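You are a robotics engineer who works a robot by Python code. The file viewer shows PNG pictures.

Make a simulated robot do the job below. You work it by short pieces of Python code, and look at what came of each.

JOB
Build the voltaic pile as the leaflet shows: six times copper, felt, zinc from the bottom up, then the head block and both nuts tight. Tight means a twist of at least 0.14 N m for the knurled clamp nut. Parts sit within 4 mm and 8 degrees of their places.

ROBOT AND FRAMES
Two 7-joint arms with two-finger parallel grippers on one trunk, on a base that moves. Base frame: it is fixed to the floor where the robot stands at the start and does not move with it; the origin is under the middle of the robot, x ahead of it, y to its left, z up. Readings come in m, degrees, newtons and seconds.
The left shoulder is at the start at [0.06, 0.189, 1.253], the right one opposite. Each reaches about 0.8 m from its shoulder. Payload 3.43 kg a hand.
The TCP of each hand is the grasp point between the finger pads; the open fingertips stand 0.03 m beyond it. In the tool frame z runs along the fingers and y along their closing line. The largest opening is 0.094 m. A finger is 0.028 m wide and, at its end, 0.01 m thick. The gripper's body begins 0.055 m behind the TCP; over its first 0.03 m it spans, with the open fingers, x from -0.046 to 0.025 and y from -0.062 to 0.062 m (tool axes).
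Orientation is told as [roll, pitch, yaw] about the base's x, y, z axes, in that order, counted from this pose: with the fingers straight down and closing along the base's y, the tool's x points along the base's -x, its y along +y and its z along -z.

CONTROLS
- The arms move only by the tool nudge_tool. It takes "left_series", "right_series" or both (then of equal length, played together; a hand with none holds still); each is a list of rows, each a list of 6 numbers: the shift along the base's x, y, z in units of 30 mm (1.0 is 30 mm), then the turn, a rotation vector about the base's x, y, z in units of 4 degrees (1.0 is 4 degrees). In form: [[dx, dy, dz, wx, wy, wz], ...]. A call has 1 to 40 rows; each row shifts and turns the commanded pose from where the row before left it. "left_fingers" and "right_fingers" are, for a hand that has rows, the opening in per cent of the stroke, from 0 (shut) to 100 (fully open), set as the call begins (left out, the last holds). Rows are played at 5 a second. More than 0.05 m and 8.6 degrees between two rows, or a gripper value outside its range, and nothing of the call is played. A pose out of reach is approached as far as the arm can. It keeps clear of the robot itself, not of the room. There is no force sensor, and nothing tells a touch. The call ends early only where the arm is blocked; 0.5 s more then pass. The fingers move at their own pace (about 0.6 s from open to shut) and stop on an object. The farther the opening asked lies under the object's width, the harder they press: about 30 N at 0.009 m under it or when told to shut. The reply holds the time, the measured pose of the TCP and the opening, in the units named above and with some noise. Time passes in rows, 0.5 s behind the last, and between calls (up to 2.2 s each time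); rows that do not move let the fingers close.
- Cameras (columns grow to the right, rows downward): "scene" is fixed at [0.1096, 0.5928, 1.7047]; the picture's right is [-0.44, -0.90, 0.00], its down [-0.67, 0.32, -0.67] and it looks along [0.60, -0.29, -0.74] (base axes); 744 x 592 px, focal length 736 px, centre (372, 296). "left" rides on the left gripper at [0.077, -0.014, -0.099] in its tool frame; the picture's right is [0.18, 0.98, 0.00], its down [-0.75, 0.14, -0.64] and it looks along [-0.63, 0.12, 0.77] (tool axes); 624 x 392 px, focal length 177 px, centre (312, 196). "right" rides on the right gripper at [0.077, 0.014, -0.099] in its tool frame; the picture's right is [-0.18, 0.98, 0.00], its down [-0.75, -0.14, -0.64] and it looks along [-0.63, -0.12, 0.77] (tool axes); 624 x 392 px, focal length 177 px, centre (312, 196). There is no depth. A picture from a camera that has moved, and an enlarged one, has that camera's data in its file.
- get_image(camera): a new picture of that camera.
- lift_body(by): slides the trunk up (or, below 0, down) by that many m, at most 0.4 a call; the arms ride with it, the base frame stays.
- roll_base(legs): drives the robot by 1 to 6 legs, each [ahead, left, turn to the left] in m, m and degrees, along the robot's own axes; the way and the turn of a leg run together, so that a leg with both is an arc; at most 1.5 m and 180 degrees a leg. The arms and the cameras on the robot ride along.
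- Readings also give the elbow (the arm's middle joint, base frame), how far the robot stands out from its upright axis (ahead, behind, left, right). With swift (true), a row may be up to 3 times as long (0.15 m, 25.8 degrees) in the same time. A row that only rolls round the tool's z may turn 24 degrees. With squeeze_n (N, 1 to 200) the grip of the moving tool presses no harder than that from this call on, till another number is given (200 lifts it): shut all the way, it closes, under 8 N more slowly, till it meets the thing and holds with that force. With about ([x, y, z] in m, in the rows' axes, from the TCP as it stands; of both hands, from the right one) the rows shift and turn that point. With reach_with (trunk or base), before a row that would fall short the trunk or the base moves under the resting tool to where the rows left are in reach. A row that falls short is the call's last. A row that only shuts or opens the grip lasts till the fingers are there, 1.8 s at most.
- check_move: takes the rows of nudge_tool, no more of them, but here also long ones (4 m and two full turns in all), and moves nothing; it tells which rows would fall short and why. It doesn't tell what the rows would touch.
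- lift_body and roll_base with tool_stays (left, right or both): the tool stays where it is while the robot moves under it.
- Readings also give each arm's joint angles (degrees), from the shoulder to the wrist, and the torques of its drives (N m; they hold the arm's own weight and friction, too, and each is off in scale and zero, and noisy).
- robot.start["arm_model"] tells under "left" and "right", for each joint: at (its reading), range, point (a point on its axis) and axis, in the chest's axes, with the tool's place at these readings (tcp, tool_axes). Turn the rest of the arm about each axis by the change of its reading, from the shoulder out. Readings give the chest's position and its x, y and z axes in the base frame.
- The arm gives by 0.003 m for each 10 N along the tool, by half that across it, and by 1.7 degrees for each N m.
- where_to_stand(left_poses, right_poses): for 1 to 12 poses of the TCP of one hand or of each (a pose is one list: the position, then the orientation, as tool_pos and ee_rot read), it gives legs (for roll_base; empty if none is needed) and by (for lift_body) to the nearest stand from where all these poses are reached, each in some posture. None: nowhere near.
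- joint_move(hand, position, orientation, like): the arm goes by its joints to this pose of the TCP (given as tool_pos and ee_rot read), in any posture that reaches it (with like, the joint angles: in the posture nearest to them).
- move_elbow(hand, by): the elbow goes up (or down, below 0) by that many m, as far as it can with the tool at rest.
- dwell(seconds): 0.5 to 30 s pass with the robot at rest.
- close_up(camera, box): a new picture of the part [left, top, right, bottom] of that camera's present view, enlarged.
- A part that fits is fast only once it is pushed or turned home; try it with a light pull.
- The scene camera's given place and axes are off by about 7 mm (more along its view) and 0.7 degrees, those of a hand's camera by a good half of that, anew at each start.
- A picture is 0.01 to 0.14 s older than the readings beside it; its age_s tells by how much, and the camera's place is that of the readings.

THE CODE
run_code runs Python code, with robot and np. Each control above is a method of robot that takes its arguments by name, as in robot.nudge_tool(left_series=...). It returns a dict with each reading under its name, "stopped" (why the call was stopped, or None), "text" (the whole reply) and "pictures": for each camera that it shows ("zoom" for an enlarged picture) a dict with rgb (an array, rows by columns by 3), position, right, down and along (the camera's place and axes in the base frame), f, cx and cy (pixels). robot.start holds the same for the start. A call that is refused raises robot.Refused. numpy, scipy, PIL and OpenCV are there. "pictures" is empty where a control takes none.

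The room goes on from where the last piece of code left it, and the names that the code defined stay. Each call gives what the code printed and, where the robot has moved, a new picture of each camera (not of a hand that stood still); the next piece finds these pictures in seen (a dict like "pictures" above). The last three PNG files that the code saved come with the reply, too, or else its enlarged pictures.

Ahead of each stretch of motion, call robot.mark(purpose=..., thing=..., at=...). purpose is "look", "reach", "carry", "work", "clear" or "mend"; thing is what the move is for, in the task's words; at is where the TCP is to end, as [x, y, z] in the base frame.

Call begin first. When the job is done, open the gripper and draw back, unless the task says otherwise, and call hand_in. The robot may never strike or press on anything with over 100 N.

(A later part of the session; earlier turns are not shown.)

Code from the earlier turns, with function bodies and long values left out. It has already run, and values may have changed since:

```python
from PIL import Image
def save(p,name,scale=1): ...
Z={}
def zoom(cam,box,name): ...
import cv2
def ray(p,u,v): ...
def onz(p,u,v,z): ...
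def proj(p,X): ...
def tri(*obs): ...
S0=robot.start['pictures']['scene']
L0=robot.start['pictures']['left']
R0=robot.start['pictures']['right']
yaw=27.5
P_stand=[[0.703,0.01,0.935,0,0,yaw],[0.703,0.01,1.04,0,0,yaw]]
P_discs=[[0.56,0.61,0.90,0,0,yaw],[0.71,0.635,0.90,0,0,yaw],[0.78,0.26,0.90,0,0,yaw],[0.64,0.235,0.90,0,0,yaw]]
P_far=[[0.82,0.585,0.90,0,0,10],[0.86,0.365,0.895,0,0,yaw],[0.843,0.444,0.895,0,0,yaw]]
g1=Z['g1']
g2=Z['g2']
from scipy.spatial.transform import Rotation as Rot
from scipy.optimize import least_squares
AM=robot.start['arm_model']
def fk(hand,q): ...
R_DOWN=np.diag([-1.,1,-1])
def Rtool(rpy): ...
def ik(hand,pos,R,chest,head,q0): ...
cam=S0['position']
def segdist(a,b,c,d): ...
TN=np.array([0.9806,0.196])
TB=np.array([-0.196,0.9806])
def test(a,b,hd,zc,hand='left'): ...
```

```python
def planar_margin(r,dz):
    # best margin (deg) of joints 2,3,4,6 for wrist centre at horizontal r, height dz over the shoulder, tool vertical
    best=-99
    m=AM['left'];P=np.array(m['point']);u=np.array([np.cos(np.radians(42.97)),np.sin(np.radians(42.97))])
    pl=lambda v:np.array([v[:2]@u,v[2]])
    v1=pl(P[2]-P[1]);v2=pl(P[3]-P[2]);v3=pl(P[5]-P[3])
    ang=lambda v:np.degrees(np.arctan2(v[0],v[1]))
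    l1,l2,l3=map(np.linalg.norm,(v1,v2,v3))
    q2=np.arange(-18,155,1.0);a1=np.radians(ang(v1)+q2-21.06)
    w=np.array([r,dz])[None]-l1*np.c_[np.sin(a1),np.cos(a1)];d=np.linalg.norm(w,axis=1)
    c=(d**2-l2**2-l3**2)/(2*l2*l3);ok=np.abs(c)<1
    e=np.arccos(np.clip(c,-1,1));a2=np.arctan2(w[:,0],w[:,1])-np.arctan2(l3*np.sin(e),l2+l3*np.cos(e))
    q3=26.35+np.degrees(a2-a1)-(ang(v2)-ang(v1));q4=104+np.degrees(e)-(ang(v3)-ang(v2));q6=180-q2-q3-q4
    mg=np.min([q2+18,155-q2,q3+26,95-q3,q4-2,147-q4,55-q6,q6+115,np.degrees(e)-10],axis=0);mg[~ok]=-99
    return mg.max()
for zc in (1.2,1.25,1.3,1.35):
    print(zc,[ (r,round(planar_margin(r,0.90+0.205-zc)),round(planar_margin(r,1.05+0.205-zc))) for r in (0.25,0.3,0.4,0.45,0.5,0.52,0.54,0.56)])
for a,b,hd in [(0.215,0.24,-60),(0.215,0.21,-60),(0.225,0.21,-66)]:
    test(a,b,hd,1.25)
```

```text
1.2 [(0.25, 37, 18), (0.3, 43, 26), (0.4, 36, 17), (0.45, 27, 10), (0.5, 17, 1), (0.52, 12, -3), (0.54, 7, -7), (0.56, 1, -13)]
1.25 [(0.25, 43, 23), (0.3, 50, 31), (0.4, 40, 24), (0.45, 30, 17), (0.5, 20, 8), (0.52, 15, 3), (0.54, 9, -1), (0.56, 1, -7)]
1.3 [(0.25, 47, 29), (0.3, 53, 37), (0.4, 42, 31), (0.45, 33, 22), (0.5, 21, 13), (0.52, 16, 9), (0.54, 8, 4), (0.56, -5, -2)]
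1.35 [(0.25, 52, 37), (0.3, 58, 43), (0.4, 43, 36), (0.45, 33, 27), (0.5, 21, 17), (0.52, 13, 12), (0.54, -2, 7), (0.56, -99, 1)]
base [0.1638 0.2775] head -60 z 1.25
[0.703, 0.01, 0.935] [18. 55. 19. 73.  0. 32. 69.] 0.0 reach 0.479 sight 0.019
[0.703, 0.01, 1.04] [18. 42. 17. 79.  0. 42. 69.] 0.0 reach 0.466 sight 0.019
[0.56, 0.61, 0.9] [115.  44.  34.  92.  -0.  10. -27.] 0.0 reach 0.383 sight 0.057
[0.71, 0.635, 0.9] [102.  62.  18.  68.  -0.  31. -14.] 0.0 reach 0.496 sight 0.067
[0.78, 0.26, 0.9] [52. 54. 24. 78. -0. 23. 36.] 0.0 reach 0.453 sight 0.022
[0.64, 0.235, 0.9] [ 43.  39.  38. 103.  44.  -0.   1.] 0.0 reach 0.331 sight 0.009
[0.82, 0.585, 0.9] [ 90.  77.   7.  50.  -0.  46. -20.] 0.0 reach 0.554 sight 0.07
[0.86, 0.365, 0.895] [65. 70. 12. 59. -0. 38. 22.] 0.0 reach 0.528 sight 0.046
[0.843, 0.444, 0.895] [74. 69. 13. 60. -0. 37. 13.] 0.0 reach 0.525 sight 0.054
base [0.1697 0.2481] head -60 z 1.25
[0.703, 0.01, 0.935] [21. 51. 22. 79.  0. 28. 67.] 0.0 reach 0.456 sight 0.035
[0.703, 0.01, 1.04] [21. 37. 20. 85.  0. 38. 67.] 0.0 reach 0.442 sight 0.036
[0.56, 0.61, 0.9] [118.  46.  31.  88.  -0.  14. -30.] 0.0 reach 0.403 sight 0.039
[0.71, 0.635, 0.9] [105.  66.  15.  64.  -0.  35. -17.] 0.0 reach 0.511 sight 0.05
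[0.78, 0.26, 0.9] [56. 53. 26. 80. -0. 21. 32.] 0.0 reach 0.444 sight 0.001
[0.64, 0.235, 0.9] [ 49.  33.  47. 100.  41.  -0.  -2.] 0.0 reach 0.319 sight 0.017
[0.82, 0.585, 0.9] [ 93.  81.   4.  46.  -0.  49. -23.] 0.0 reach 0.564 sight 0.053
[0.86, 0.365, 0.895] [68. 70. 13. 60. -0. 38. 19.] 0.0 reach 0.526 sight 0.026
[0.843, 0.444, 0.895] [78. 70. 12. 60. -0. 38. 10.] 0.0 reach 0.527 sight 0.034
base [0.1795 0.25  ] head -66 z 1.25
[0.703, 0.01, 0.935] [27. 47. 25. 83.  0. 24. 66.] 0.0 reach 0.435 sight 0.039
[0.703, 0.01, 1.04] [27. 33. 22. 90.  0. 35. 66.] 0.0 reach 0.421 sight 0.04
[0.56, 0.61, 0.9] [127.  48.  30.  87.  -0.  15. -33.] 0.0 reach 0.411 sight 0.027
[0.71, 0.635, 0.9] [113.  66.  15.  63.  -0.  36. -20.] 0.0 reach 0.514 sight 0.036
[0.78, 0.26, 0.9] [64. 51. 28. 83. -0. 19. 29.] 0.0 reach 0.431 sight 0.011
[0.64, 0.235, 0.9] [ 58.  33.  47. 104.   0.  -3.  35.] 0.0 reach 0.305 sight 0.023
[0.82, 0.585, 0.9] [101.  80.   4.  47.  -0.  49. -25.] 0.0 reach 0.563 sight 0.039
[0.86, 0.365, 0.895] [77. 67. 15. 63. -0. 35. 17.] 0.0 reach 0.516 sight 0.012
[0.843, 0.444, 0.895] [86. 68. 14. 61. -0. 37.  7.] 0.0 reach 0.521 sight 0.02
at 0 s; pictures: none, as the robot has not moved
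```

```python
from scipy.ndimage import map_coordinates, gaussian_filter
DISC={'A1':('felt',145,424),'A2':('copper',195,394),'A3':('zinc',246.5,367.5),'A4':('zinc',292.5,342.5),'A5':('zinc',336.5,319),'A6':('copper',378,297),
'B1':('copper',170,459),'B2':('felt',222,430),'B3':('zinc',272,402),'B4':('copper',319,375),'B5':('felt',364,350),'B6':('copper',406,326),
'C1':('felt',197.5,505),'C2':('zinc',249,469.5),'C3':('felt',300,439),'C4':('felt',351,412),'C5':('zinc',394,382),'C6':('copper',436,356)}
def qz(cam,box):
    return robot.close_up(camera=cam,box=[int(round(x)) for x in box])['pictures']['zoom']
SZ={}
for n,(k,u,v) in DISC.items():
    SZ[n]=qz('scene',[u-62,v-49,u+62,v+50])
def circ(c,r,th): return np.c_[c[0]+r*np.cos(th),c[1]+r*np.sin(th),np.full(len(th),c[2])]
def edge_pts(p,c,r,span=0.003,n=90,sig=0.8,mode='first'):
    im=gaussian_filter(p['rgb'].astype(float),(sig,sig,0));th=np.linspace(0,2*np.pi,n,endpoint=False)
    rs=np.linspace(r-span,r+span,81)
    uv=np.stack([proj(p,circ(c,x,th)) for x in rs],1)
    val=np.stack([map_coordinates(im[...,k],[uv[...,1]-.5,uv[...,0]-.5],order=1,mode='nearest') for k in range(3)],-1)
    g=np.linalg.norm(np.gradient(val,axis=1),axis=2);out=[];ths=[]
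    for i in range(n):
        gi=g[i];j=int(np.argmax(gi))
        if mode=='first':
            for jj in range(2,79):
                if gi[jj]>0.35*gi.max() and gi[jj]>=gi[jj-1] and gi[jj]>=gi[jj+1]: j=jj;break
        if j<3 or j>77: continue
        w=gi[j-3:j+4]-gi[j-3:j+4].min()+1e-9;jf=(w*np.arange(j-3,j+4)).sum()/w.sum()
        q=np.array([np.interp(jf,np.arange(81),uv[i,:,0]),np.interp(jf,np.arange(81),uv[i,:,1])])
        if 2<q[0]<im.shape[1]-2 and 2<q[1]<im.shape[0]-2: out.append(q);ths.append(th[i])
    return np.array(out),np.array(ths)
def onzs(p,uv,z):
    d=np.array(p['along'])[None]+np.outer((uv[:,0]-p['cx'])/p['f'],p['right'])+np.outer((uv[:,1]-p['cy'])/p['f'],p['down'])
    return p['position']+d*((z-p['position'][2])/d[:,2])[:,None]
def fitcirc(p,uv,c,r,fixr=False):
    X=onzs(p,uv,c[2])
    f=lambda a:(np.hypot(X[:,0]-a[0],X[:,1]-a[1])-(r if fixr else a[2]))*1000
    s=least_squares(f,[c[0],c[1],r],loss='cauchy',f_scale=0.15)
    return np.array([s.x[0],s.x[1],c[2]]),(r if fixr else s.x[2]),f(s.x)
SE={}
for n,(k,u,v) in DISC.items():
    c=onz(S0,u+.5,v+.5,0.872);r=0.02
    for it in range(2):
        uv,th=edge_pts(SZ[n],c,r);c,r,e=fitcirc(SZ[n],uv,c,r)
    SE[n]=(uv,c,r,e)
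    print(n,k,c,round(r*1000,2),np.round(np.median(np.abs(e)),3),(np.abs(e)<0.3).sum(), 'a,b',np.round([c[:2]@TN,c[:2]@TB],4))
def tile(ps,name,cols=3):
    h=max(p.shape[0] for p in ps);w=max(p.shape[1] for p in ps);rows=-(-len(ps)//cols)
    im=np.zeros((h*rows,w*cols,3),np.uint8)
    for i,p in enumerate(ps): im[i//cols*h:i//cols*h+p.shape[0],i%cols*w:i%cols*w+p.shape[1]]=p
    Image.fromarray(im).save(name)
def draw(p,uv,col=(255,0,0),s=2,img=None):
    im=cv2.resize(np.ascontiguousarray(p['rgb']),None,fx=s,fy=s,interpolation=cv2.INTER_CUBIC) if img is None else img
    for q in np.atleast_2d(uv):
        if np.all(np.abs(q)<1e4): cv2.circle(im,(int(round((q[0]*s-.5)*16)),int(round((q[1]*s-.5)*16))),16,col,-1,cv2.LINE_AA,4)
    return im
tile([draw(SZ[n],SE[n][0])[350:830,500:1000] for n in ['C6','C5','C4','A2','A3','A1']],'a.png')
```

```text
A1 felt [0.7104 0.6336 0.872 ] 20.11 0.106 70 a,b [0.8208 0.482 ]
A2 copper [0.7269 0.56   0.872 ] 19.78 0.088 71 a,b [0.8226 0.4066]
A3 zinc [0.7389 0.4825 0.872 ] 19.78 0.081 81 a,b [0.8191 0.3283]
A4 zinc [0.7518 0.4078 0.872 ] 19.77 0.092 80 a,b [0.8171 0.2526]
A5 zinc [0.7647 0.3333 0.872 ] 19.77 0.08 75 a,b [0.8152 0.1769]
A6 copper [0.7773 0.2578 0.872 ] 19.61 0.078 70 a,b [0.8127 0.1004]
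B1 copper [0.6441 0.6179 0.872 ] 19.65 0.135 79 a,b [0.7527 0.4797]
B2 felt [0.6563 0.545  0.872 ] 20.26 0.085 66 a,b [0.7504 0.4058]
B3 zinc [0.6694 0.4702 0.872 ] 19.74 0.056 79 a,b [0.7486 0.3298]
B4 copper [0.6824 0.3955 0.872 ] 19.6 0.061 82 a,b [0.7467 0.2541]
B5 felt [0.6952 0.3211 0.872 ] 20.16 0.077 69 a,b [0.7447 0.1786]
B6 copper [0.7078 0.2468 0.872 ] 19.55 0.069 74 a,b [0.7424 0.1032]
C1 felt [0.5693 0.605  0.872 ] 20.34 0.079 68 a,b [0.6769 0.4817]
C2 zinc [0.5871 0.5325 0.872 ] 19.73 0.085 77 a,b [0.6801 0.4071]
C3 felt [0.5999 0.4579 0.872 ] 20.28 0.092 78 a,b [0.678  0.3314]
C4 felt [0.6082 0.3815 0.872 ] 20.24 0.078 72 a,b [0.6712 0.2549]
C5 zinc [0.6262 0.3089 0.872 ] 19.66 0.069 75 a,b [0.6746 0.1802]
C6 copper [0.6392 0.2346 0.872 ] 19.52 0.062 71 a,b [0.6727 0.1048]
at 0 s; pictures: a.png
```

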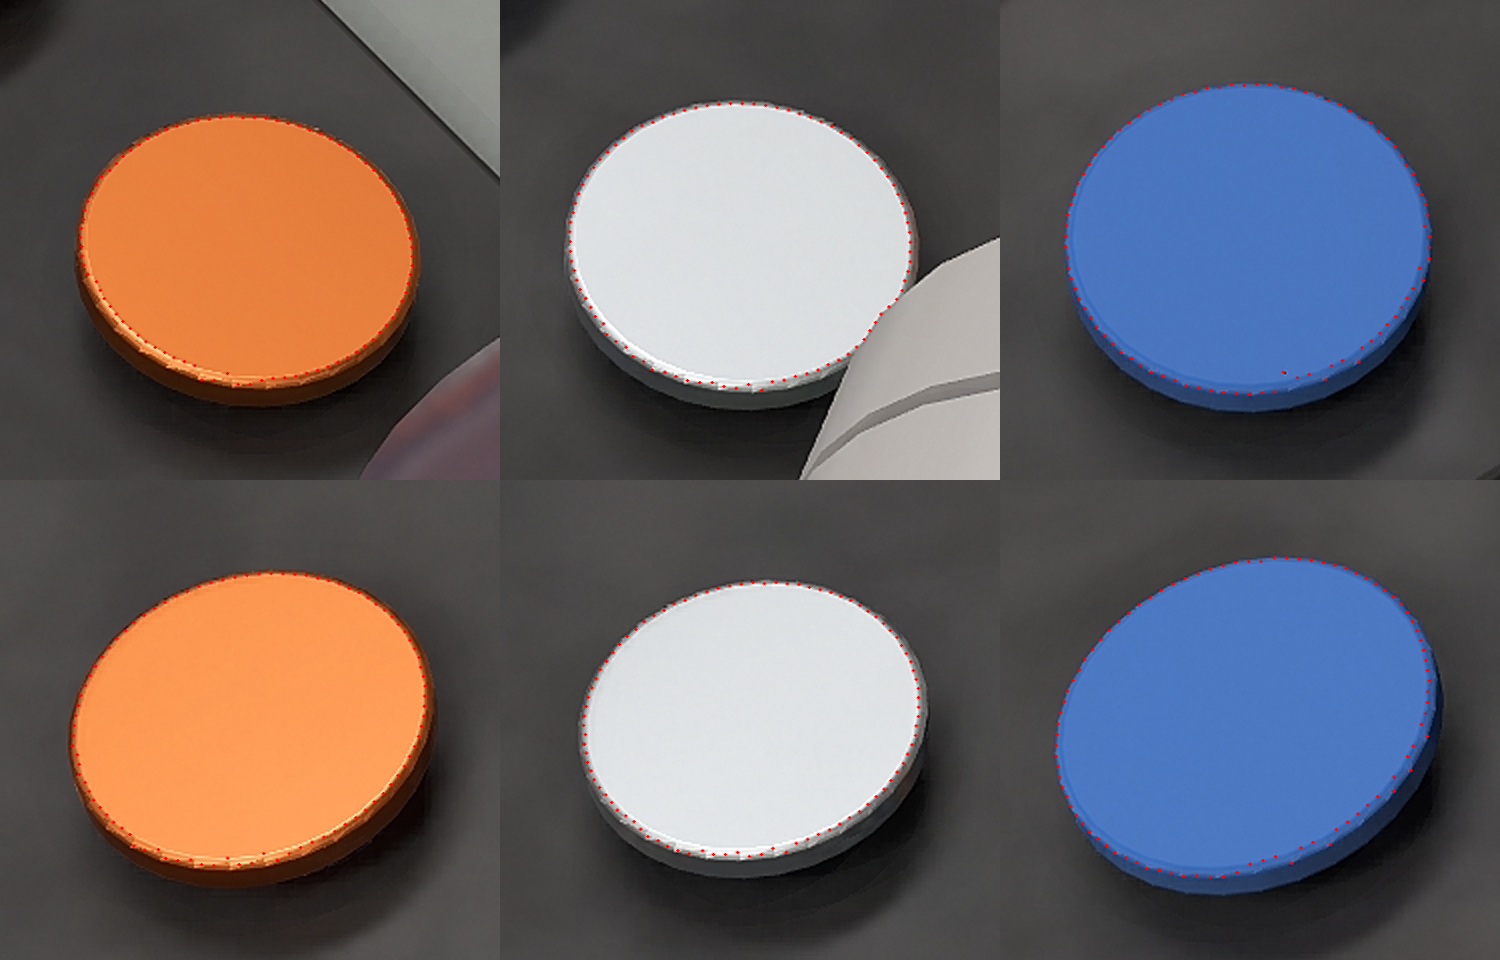

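```python
FING0={'a':qz('left',[195,130,299,195]),'b':qz('left',[330,150,434,215])}
LZ0={'stand':qz('left',[50,200,154,285]),'d':qz('left',[290,200,394,265])}
ST0=robot.start
robot.mark(purpose='reach',thing='first copper disc',at=[0.639,0.235,0.90])
r=robot.roll_base(legs=[[0.0926,0.2383,-57.8]])
print(r['text'])
```

```text
t: 3.1
left_tool_pos: [0.7277, 0.1065, 1.0568]
left_ee_rot: [-0.1, 0.1, -58.6]
left_finger_gap: 0.0943
left_joint angles: [42.9, 21.1, 26.3, 103.9, 0.0, 28.7, -42.9]
left_joint torques: [-1.35, -14.9, -8.59, -4.39, -0.02, 0.09, -0.12]
left_elbow: [0.5723, 0.1491, 1.484]
right_tool_pos: [0.2372, -0.1905, 1.0667]
right_ee_rot: [-0.1, 0.2, -58.7]
right_finger_gap: 0.0941
right_joint angles: [-10.7, 0.8, 39.9, 117.5, -0.1, 21.9, 10.8]
right_joint torques: [-0.64, -7.61, -7.28, -2.87, 0.0, 0.13, 0.03]
right_elbow: [0.1461, -0.092, 1.5094]
trunk travel left (down, up): [-0.825, 0.165]
robot x, y, heading: [0.1901, 0.1561, -58.6]
stands out: [0.378, 0.263, 0.495, 0.265]
chest position: [0.1906, 0.1551, 1.2527]
chest axes: [[0.5218, -0.8531, -0.0009], [0.8531, 0.5218, -0.0003], [0.0007, -0.0006, 1.0]]
at 3 s; pictures: scene, right, left, 046_zoom.png, 047_zoom.png, 048_zoom.png
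```

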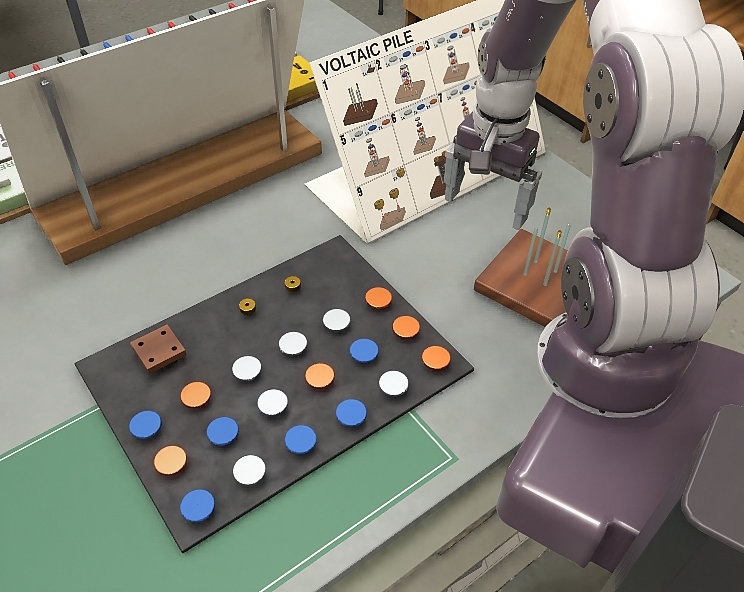

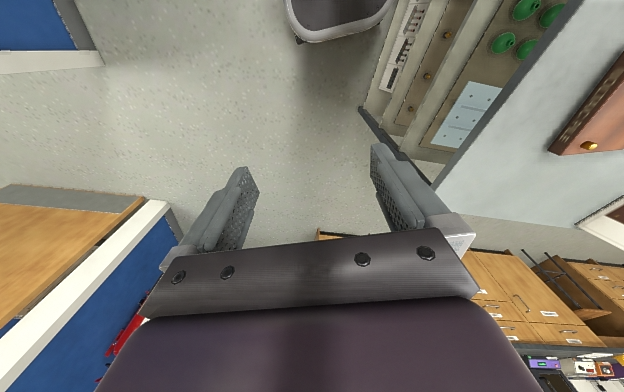

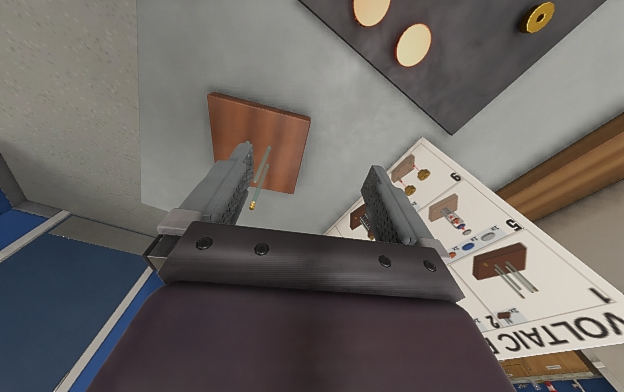

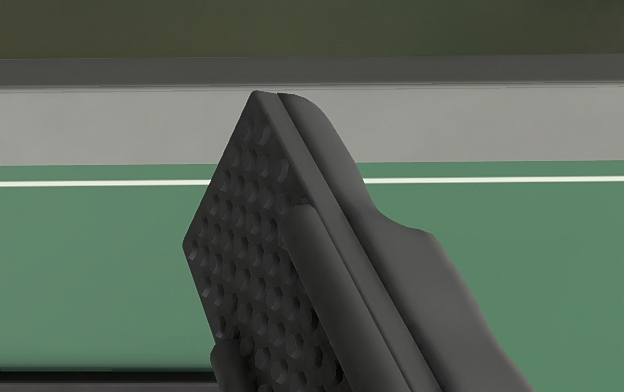

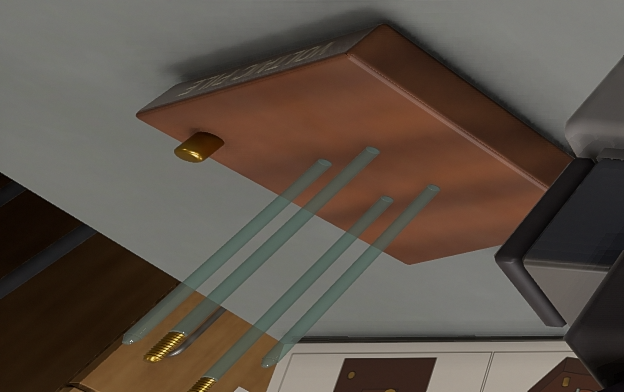

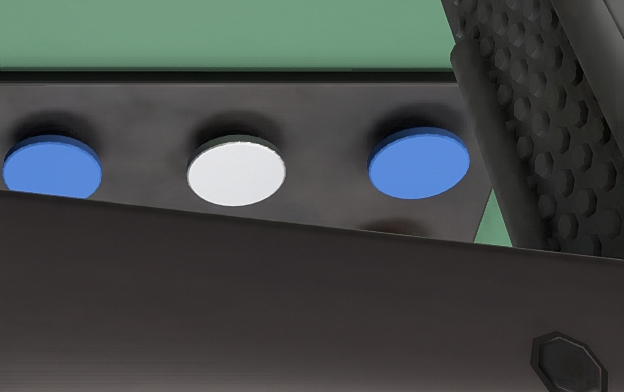

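```python
rs=[robot.get_image(camera='left') for i in range(8)]
print(rs[0].keys()); print(rs[0]['text'])
for r in rs:
    p=r['pictures']['left'];print(p['position'],p['along'],p['right'],r.get('left_tool_pos'),r.get('left_ee_rot'))
V1={'sg':qz('scene',[430,135,554,234]),'st':qz('left',[195,85,351,215]),'d':qz('left',[345,0,449,70]),'n':qz('left',[490,0,594,65]),'fa':qz('left',[195,130,299,195]),'fb':qz('left',[330,150,434,215]),'ss':qz('scene',[468,220,592,330])}
V1R=r
print({a:b for a,b in V1['d'].items() if a!='rgb'})
save(V1['sg'],'a.png',2);save(V1['st'],'b.png',2);tile([draw(V1['fa'],np.zeros((0,2))),draw(V1['fb'],np.zeros((0,2)))],'c.png',1)
```

```text
dict_keys(['stopped', 'text', 'taken', 'pictures'])
taken
[0.6746 0.1651 1.1557] [ 0.4271 -0.4764 -0.7685] [ 0.7434  0.6689 -0.0015] None None
[0.6746 0.1651 1.1557] [ 0.4271 -0.4764 -0.7685] [ 0.7434  0.6689 -0.0015] None None
[0.6746 0.1651 1.1557] [ 0.4271 -0.4764 -0.7685] [ 0.7434  0.6689 -0.0015] None None
[0.6746 0.1651 1.1557] [ 0.4271 -0.4764 -0.7685] [ 0.7434  0.6689 -0.0015] None None
[0.6746 0.1651 1.1557] [ 0.4271 -0.4764 -0.7685] [ 0.7434  0.6689 -0.0015] None None
[0.6746 0.1651 1.1557] [ 0.4271 -0.4764 -0.7685] [ 0.7434  0.6689 -0.0015] None None
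[0.6746 0.1651 1.1557] [ 0.4271 -0.4764 -0.7685] [ 0.7434  0.6689 -0.0015] None None
[0.6746 0.1651 1.1557] [ 0.4271 -0.4764 -0.7685] [ 0.7434  0.6689 -0.0015] None None
{'position': array([0.6746, 0.1651, 1.1557]), 'right': array([ 0.7434,  0.6689, -0.0015]), 'down': array([ 0.5148, -0.5706,  0.6398]), 'along': array([ 0.4271, -0.4764, -0.7685]), 'f': 988.9, 'cx': -164.0, 'cy': 1097.6, 'age_s': 0.041}
at 3 s; pictures: a.png, b.png, c.png
```

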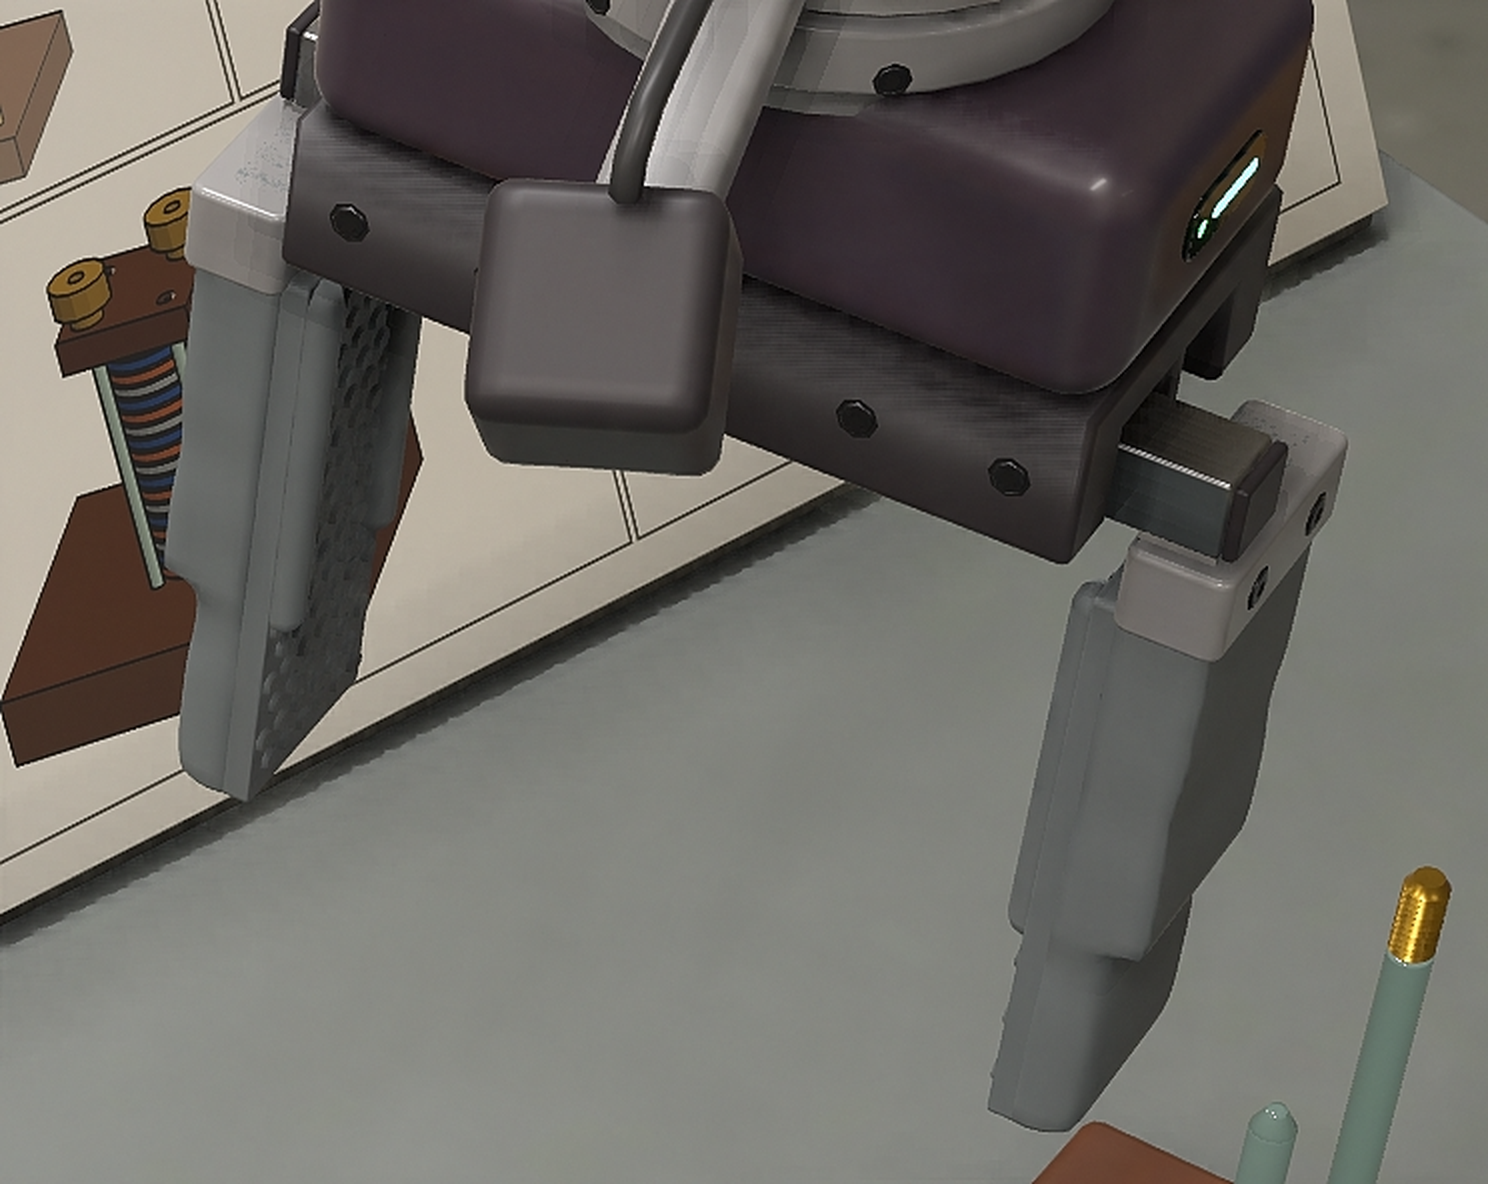

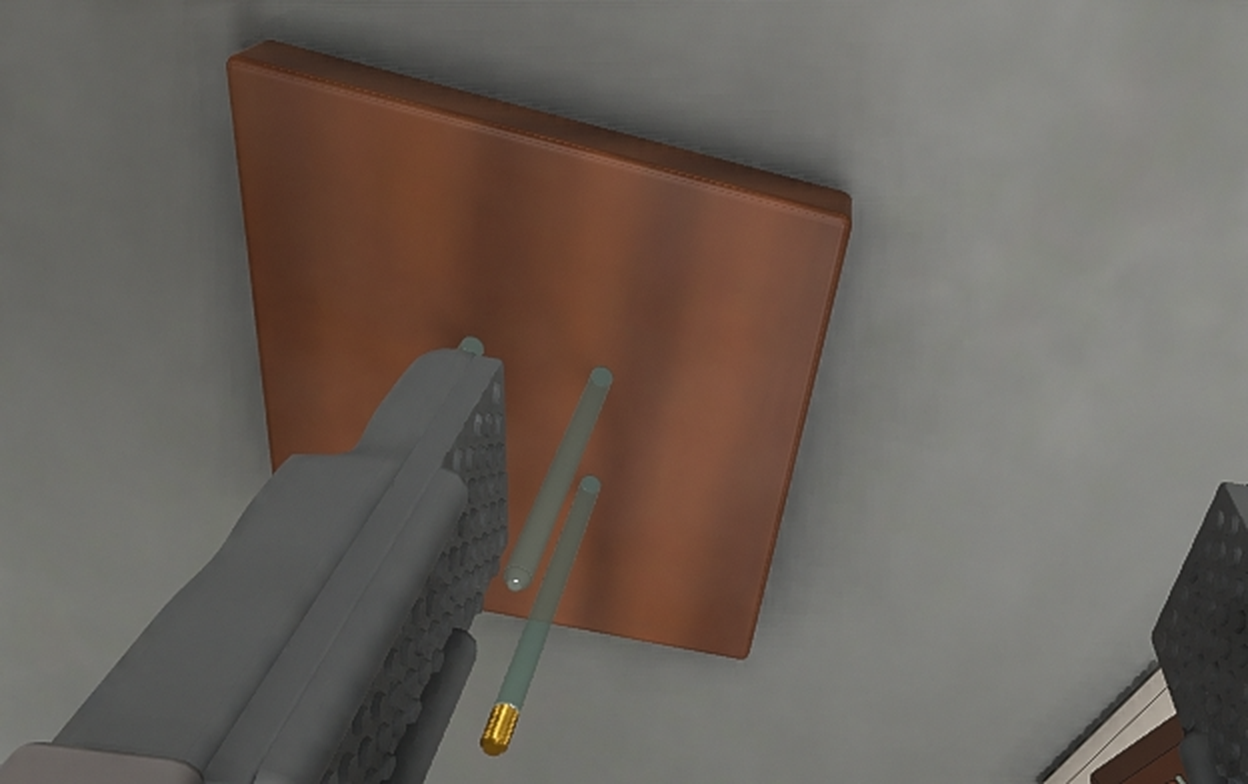

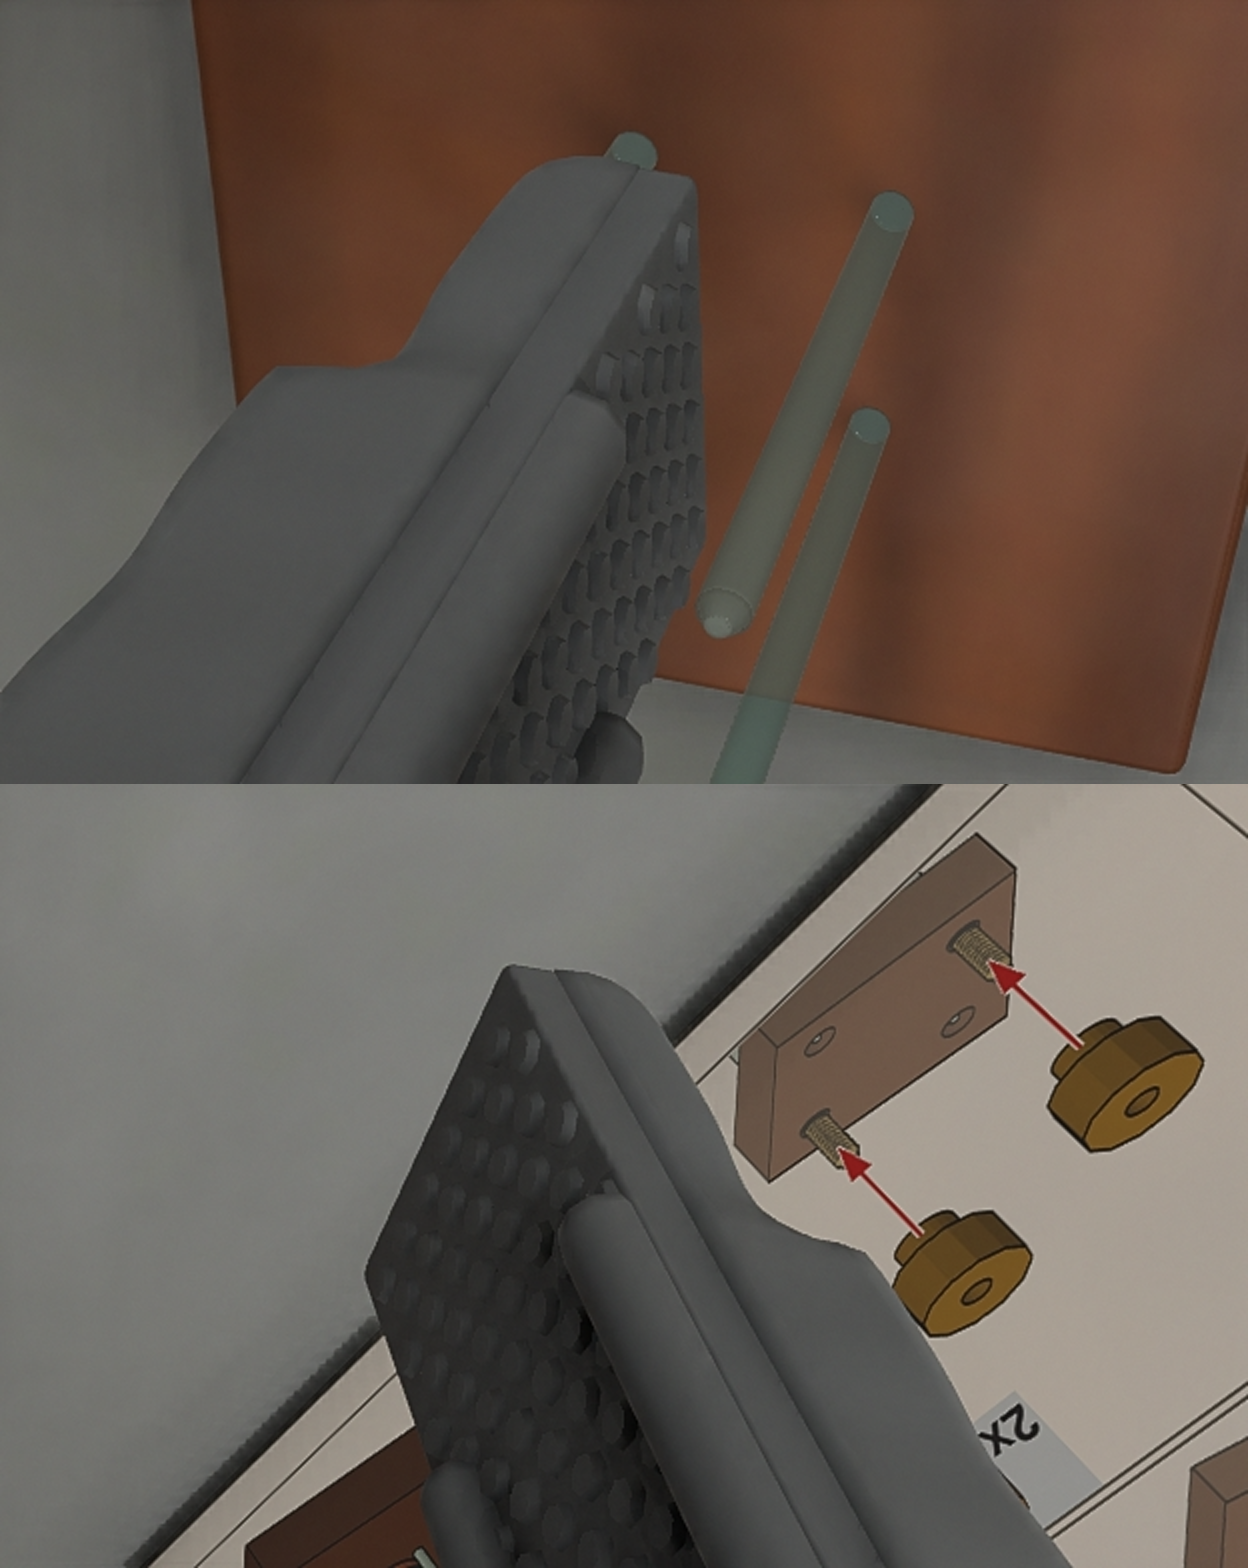

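```python
CUR=dict(ST0)
LAST=None
def pose_of(r,hand='left'): return np.array(r[hand+'_tool_pos'],float),Rtool(r[hand+'_ee_rot'])
def ease(n):
    s=np.arange(1,n+1)/n
    return s-np.sin(2*np.pi*s)/(2*np.pi)*0.6
def path_rows(p0,R0_,pts,R1,vmax=0.04,wmax=7.5,nmin=2,blend=0.0,rot_span=(0,1)):
    # smooth rows along a polyline with rounded corners
    P=[np.array(p0,float)]+[np.array(p,float) for p in pts];D=[P[0]]
    for i in range(1,len(P)-1):
        a,b,c=P[i-1],P[i],P[i+1];bl=blend[i-1] if hasattr(blend,'__len__') else (blend,blend)
        la,lc=np.linalg.norm(b-a),np.linalg.norm(c-b)
        s=b+(a-b)/max(la,1e-9)*min(bl[0],la*(1 if i==1 else .5));e=b+(c-b)/max(lc,1e-9)*min(bl[1],lc*(1 if i==len(P)-2 else .5))
        for t in np.linspace(0,1,12): D.append((1-t)**2*s+2*t*(1-t)*b+t*t*e)
    D.append(P[-1]);D=np.array(D);L=np.r_[0,np.cumsum(np.linalg.norm(np.diff(D,axis=0),axis=1))]+np.arange(len(D))*1e-9
    rv=Rot.from_matrix(R1@R0_.T).as_rotvec(degrees=True)
    n=nmin
    while True:
        s=ease(n);X=np.stack([np.interp(s*L[-1],L,D[:,k]) for k in range(3)],1);dX=np.diff(np.vstack([P[0],X]),axis=0)
        sr=np.clip((s-rot_span[0])/(rot_span[1]-rot_span[0]),0,1);dW=np.diff(np.r_[0,sr])[:,None]*rv[None]
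        if np.linalg.norm(dX,axis=1).max()<=vmax and np.linalg.norm(dW,axis=1).max()<=wmax: break
        n+=1
    return np.c_[dX/0.03,dW/4].tolist()
LOG=[]
def play(rows,fing=None,**kw):
    global LAST
    if fing is not None: kw['left_fingers']=float(fing)
    r=robot.nudge_tool(left_series=rows,**kw);LAST=r;LOG.append({k:v for k,v in r.items() if k!='pictures'})
    return r
def brief(r=None):
    r=r or LAST
    print('t',r['t'],'pos',r['left_tool_pos'],'rot',r['left_ee_rot'],'gap',r['left_finger_gap'],'q',r['left_joint angles'],'tau',r['left_joint torques'],'chest z',r['chest position'][2],'STOP' if r['stopped'] else '',r['stopped'] or '')
def go(pts,rpy,fing=None,extra=None,**kw):
    p0,R0_=pose_of(LAST)
    kk={k:kw.pop(k) for k in ['squeeze_n','reach_with'] if k in kw}
    rows=path_rows(p0,R0_,pts,Rtool(rpy),**kw)+(extra or [])
    r=play(rows,fing,**kk);brief(r);return r
LAST={'left_tool_pos':[0.7277,0.1065,1.0568],'left_ee_rot':[-0.1,0.1,-58.6]};READ1=dict(LAST)
robot.mark(purpose='reach',thing='first copper disc',at=[0.708,0.247,0.90])
r=go([[0.715,0.22,1.02],[0.706,0.247,0.965]],[0,0,27.5],fing=64,wmax=8.4,blend=0.04)
print(r['text'],r['pictures'].keys())
```

```text
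t 7.3 pos [0.7062, 0.2478, 0.9646] rot [0.2, 0.0, 27.5] gap 0.0597 q [66.2, 29.2, 35.3, 103.8, -1.2, 11.7, 21.0] tau [-1.77, -16.01, -7.66, -2.45, -0.05, 0.03, -0.09] chest z 1.2527  
t: 7.3
left_tool_pos: [0.7062, 0.2478, 0.9646]
left_ee_rot: [0.2, 0.0, 27.5]
left_finger_gap: 0.0597
left_joint angles: [66.2, 29.2, 35.3, 103.8, -1.2, 11.7, 21.0]
left_joint torques: [-1.77, -16.01, -7.66, -2.45, -0.05, 0.03, -0.09]
left_elbow: [0.6161, 0.2357, 1.4289]
right_tool_pos: [0.2388, -0.1904, 1.0671]
right_ee_rot: [-0.1, 0.1, -58.5]
right_finger_gap: 0.0941
right_joint angles: [-10.7, 0.8, 39.9, 117.5, -0.1, 21.9, 10.8]
right_joint torques: [-0.24, -7.65, -6.84, -2.71, -0.01, 0.09, 0.07]
right_elbow: [0.1478, -0.093, 1.5078]
left joints allow a turn about the tool's z of: [190.0, -150.0]
trunk travel left (down, up): [-0.825, 0.165]
robot x, y, heading: [0.19, 0.1561, -58.5]
stands out: [0.368, 0.263, 0.537, 0.264]
chest position: [0.1902, 0.1557, 1.2527]
chest axes: [[0.5222, -0.8528, -0.0007], [0.8528, 0.5222, -0.0012], [0.0013, 0.0, 1.0]] dict_keys([])
at 7 s; pictures: scene, left
```

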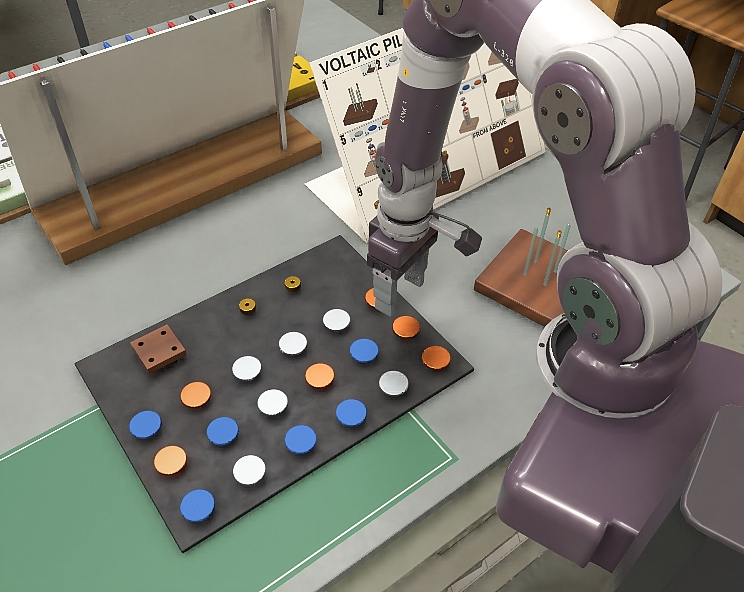

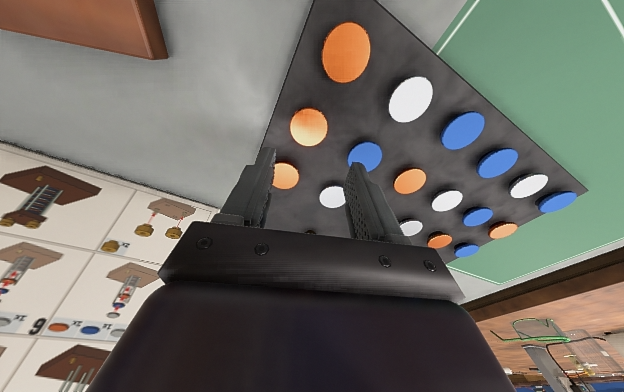

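```python
pl=robot.get_image(camera='left')['pictures']['left'];pr=robot.get_image(camera='right')['pictures']['right']
for p in (pl,pr): print({a:b for a,b in p.items() if a!='rgb'})
print(seen.keys(), {a:b for a,b in seen['left'].items() if a!='rgb'})
def camR(p): return np.array([p['right'],p['down'],p['along']]).T
READ2={k:v for k,v in LAST.items() if k!='pictures'}
for p,rd in [(L0,ST0),(V1['d'],READ1),(pl,READ2)]:
    t,R=pose_of(rd);print(R.T@(p['position']-t),(R.T@camR(p)).T.ravel())
def zat(cam,p,X,w=104,h=65):
    u,v=proj(p,X);W,H=(744,592) if cam=='scene' else (624,392)
    l=int(np.clip(round(u-w/2),0,W-w));t=int(np.clip(round(v-h/2),0,H-h))
    return qz(cam,[l,t,l+w,t+h])
V2={n:zat('left',pl,SE[n][1],*( (112,70) if n=='C6' else (104,65))) for n in ['C6','C5','C4','C3','C2','C1','B6','B5','B4','B3','B2','B1','A6','A5','A1','A2']}
V2['fa']=qz('left',[225,135,329,200]);V2['fb']=qz('left',[305,150,409,215]);V2['sg']=qz('scene',[345,230,469,329]);V2['full']=pl
tile([draw(V2[n],proj(V2[n],circ(SE[n][1],0.02,np.linspace(0,6.28,40))),s=1) for n in ['C6','C5','C4','C1','B6','B5']],'a.png',2)
save(V2['sg'],'b.png',2);tile([draw(V2['fa'],np.zeros((0,2))),draw(V2['fb'],np.zeros((0,2)))],'c.png',1)
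```

```text
{'position': array([0.6434, 0.1994, 1.0645]), 'right': array([-0.6169,  0.787 ,  0.0034]), 'down': array([0.6028, 0.4697, 0.6449]), 'along': array([ 0.506 ,  0.3999, -0.7643]), 'f': 176.6, 'cx': 312.0, 'cy': 196.0, 'age_s': 0.047}
{'position': array([ 0.2118, -0.1131,  1.1643]), 'right': array([ 0.9345,  0.3558, -0.0026]), 'down': array([ 0.2745, -0.7163,  0.6415]), 'along': array([ 0.2265, -0.6003, -0.767 ]), 'f': 176.6, 'cx': 312.0, 'cy': 196.0, 'age_s': 0.016}
dict_keys(['scene', 'right', 'left']) {'position': array([0.6434, 0.1994, 1.0645]), 'right': array([-0.6169,  0.787 ,  0.0034]), 'down': array([0.6028, 0.4697, 0.6449]), 'along': array([ 0.506 ,  0.3999, -0.7643]), 'f': 176.6, 'cx': 312.0, 'cy': 196.0, 'age_s': 0.047}
[ 0.0762 -0.0132 -0.0984] [ 0.1838  0.9829  0.0015 -0.7535  0.1419 -0.6419 -0.6312  0.1168  0.7667]
[ 0.0779 -0.015  -0.0987] [ 0.1836  0.983   0.0001 -0.7541  0.141  -0.6414 -0.6305  0.1177  0.7672]
[ 0.0781 -0.0136 -0.0999] [ 0.1838  0.9829  0.     -0.7516  0.1405 -0.6444 -0.6335  0.1184  0.7647]
at 7 s; pictures: a.png, b.png, c.png
```

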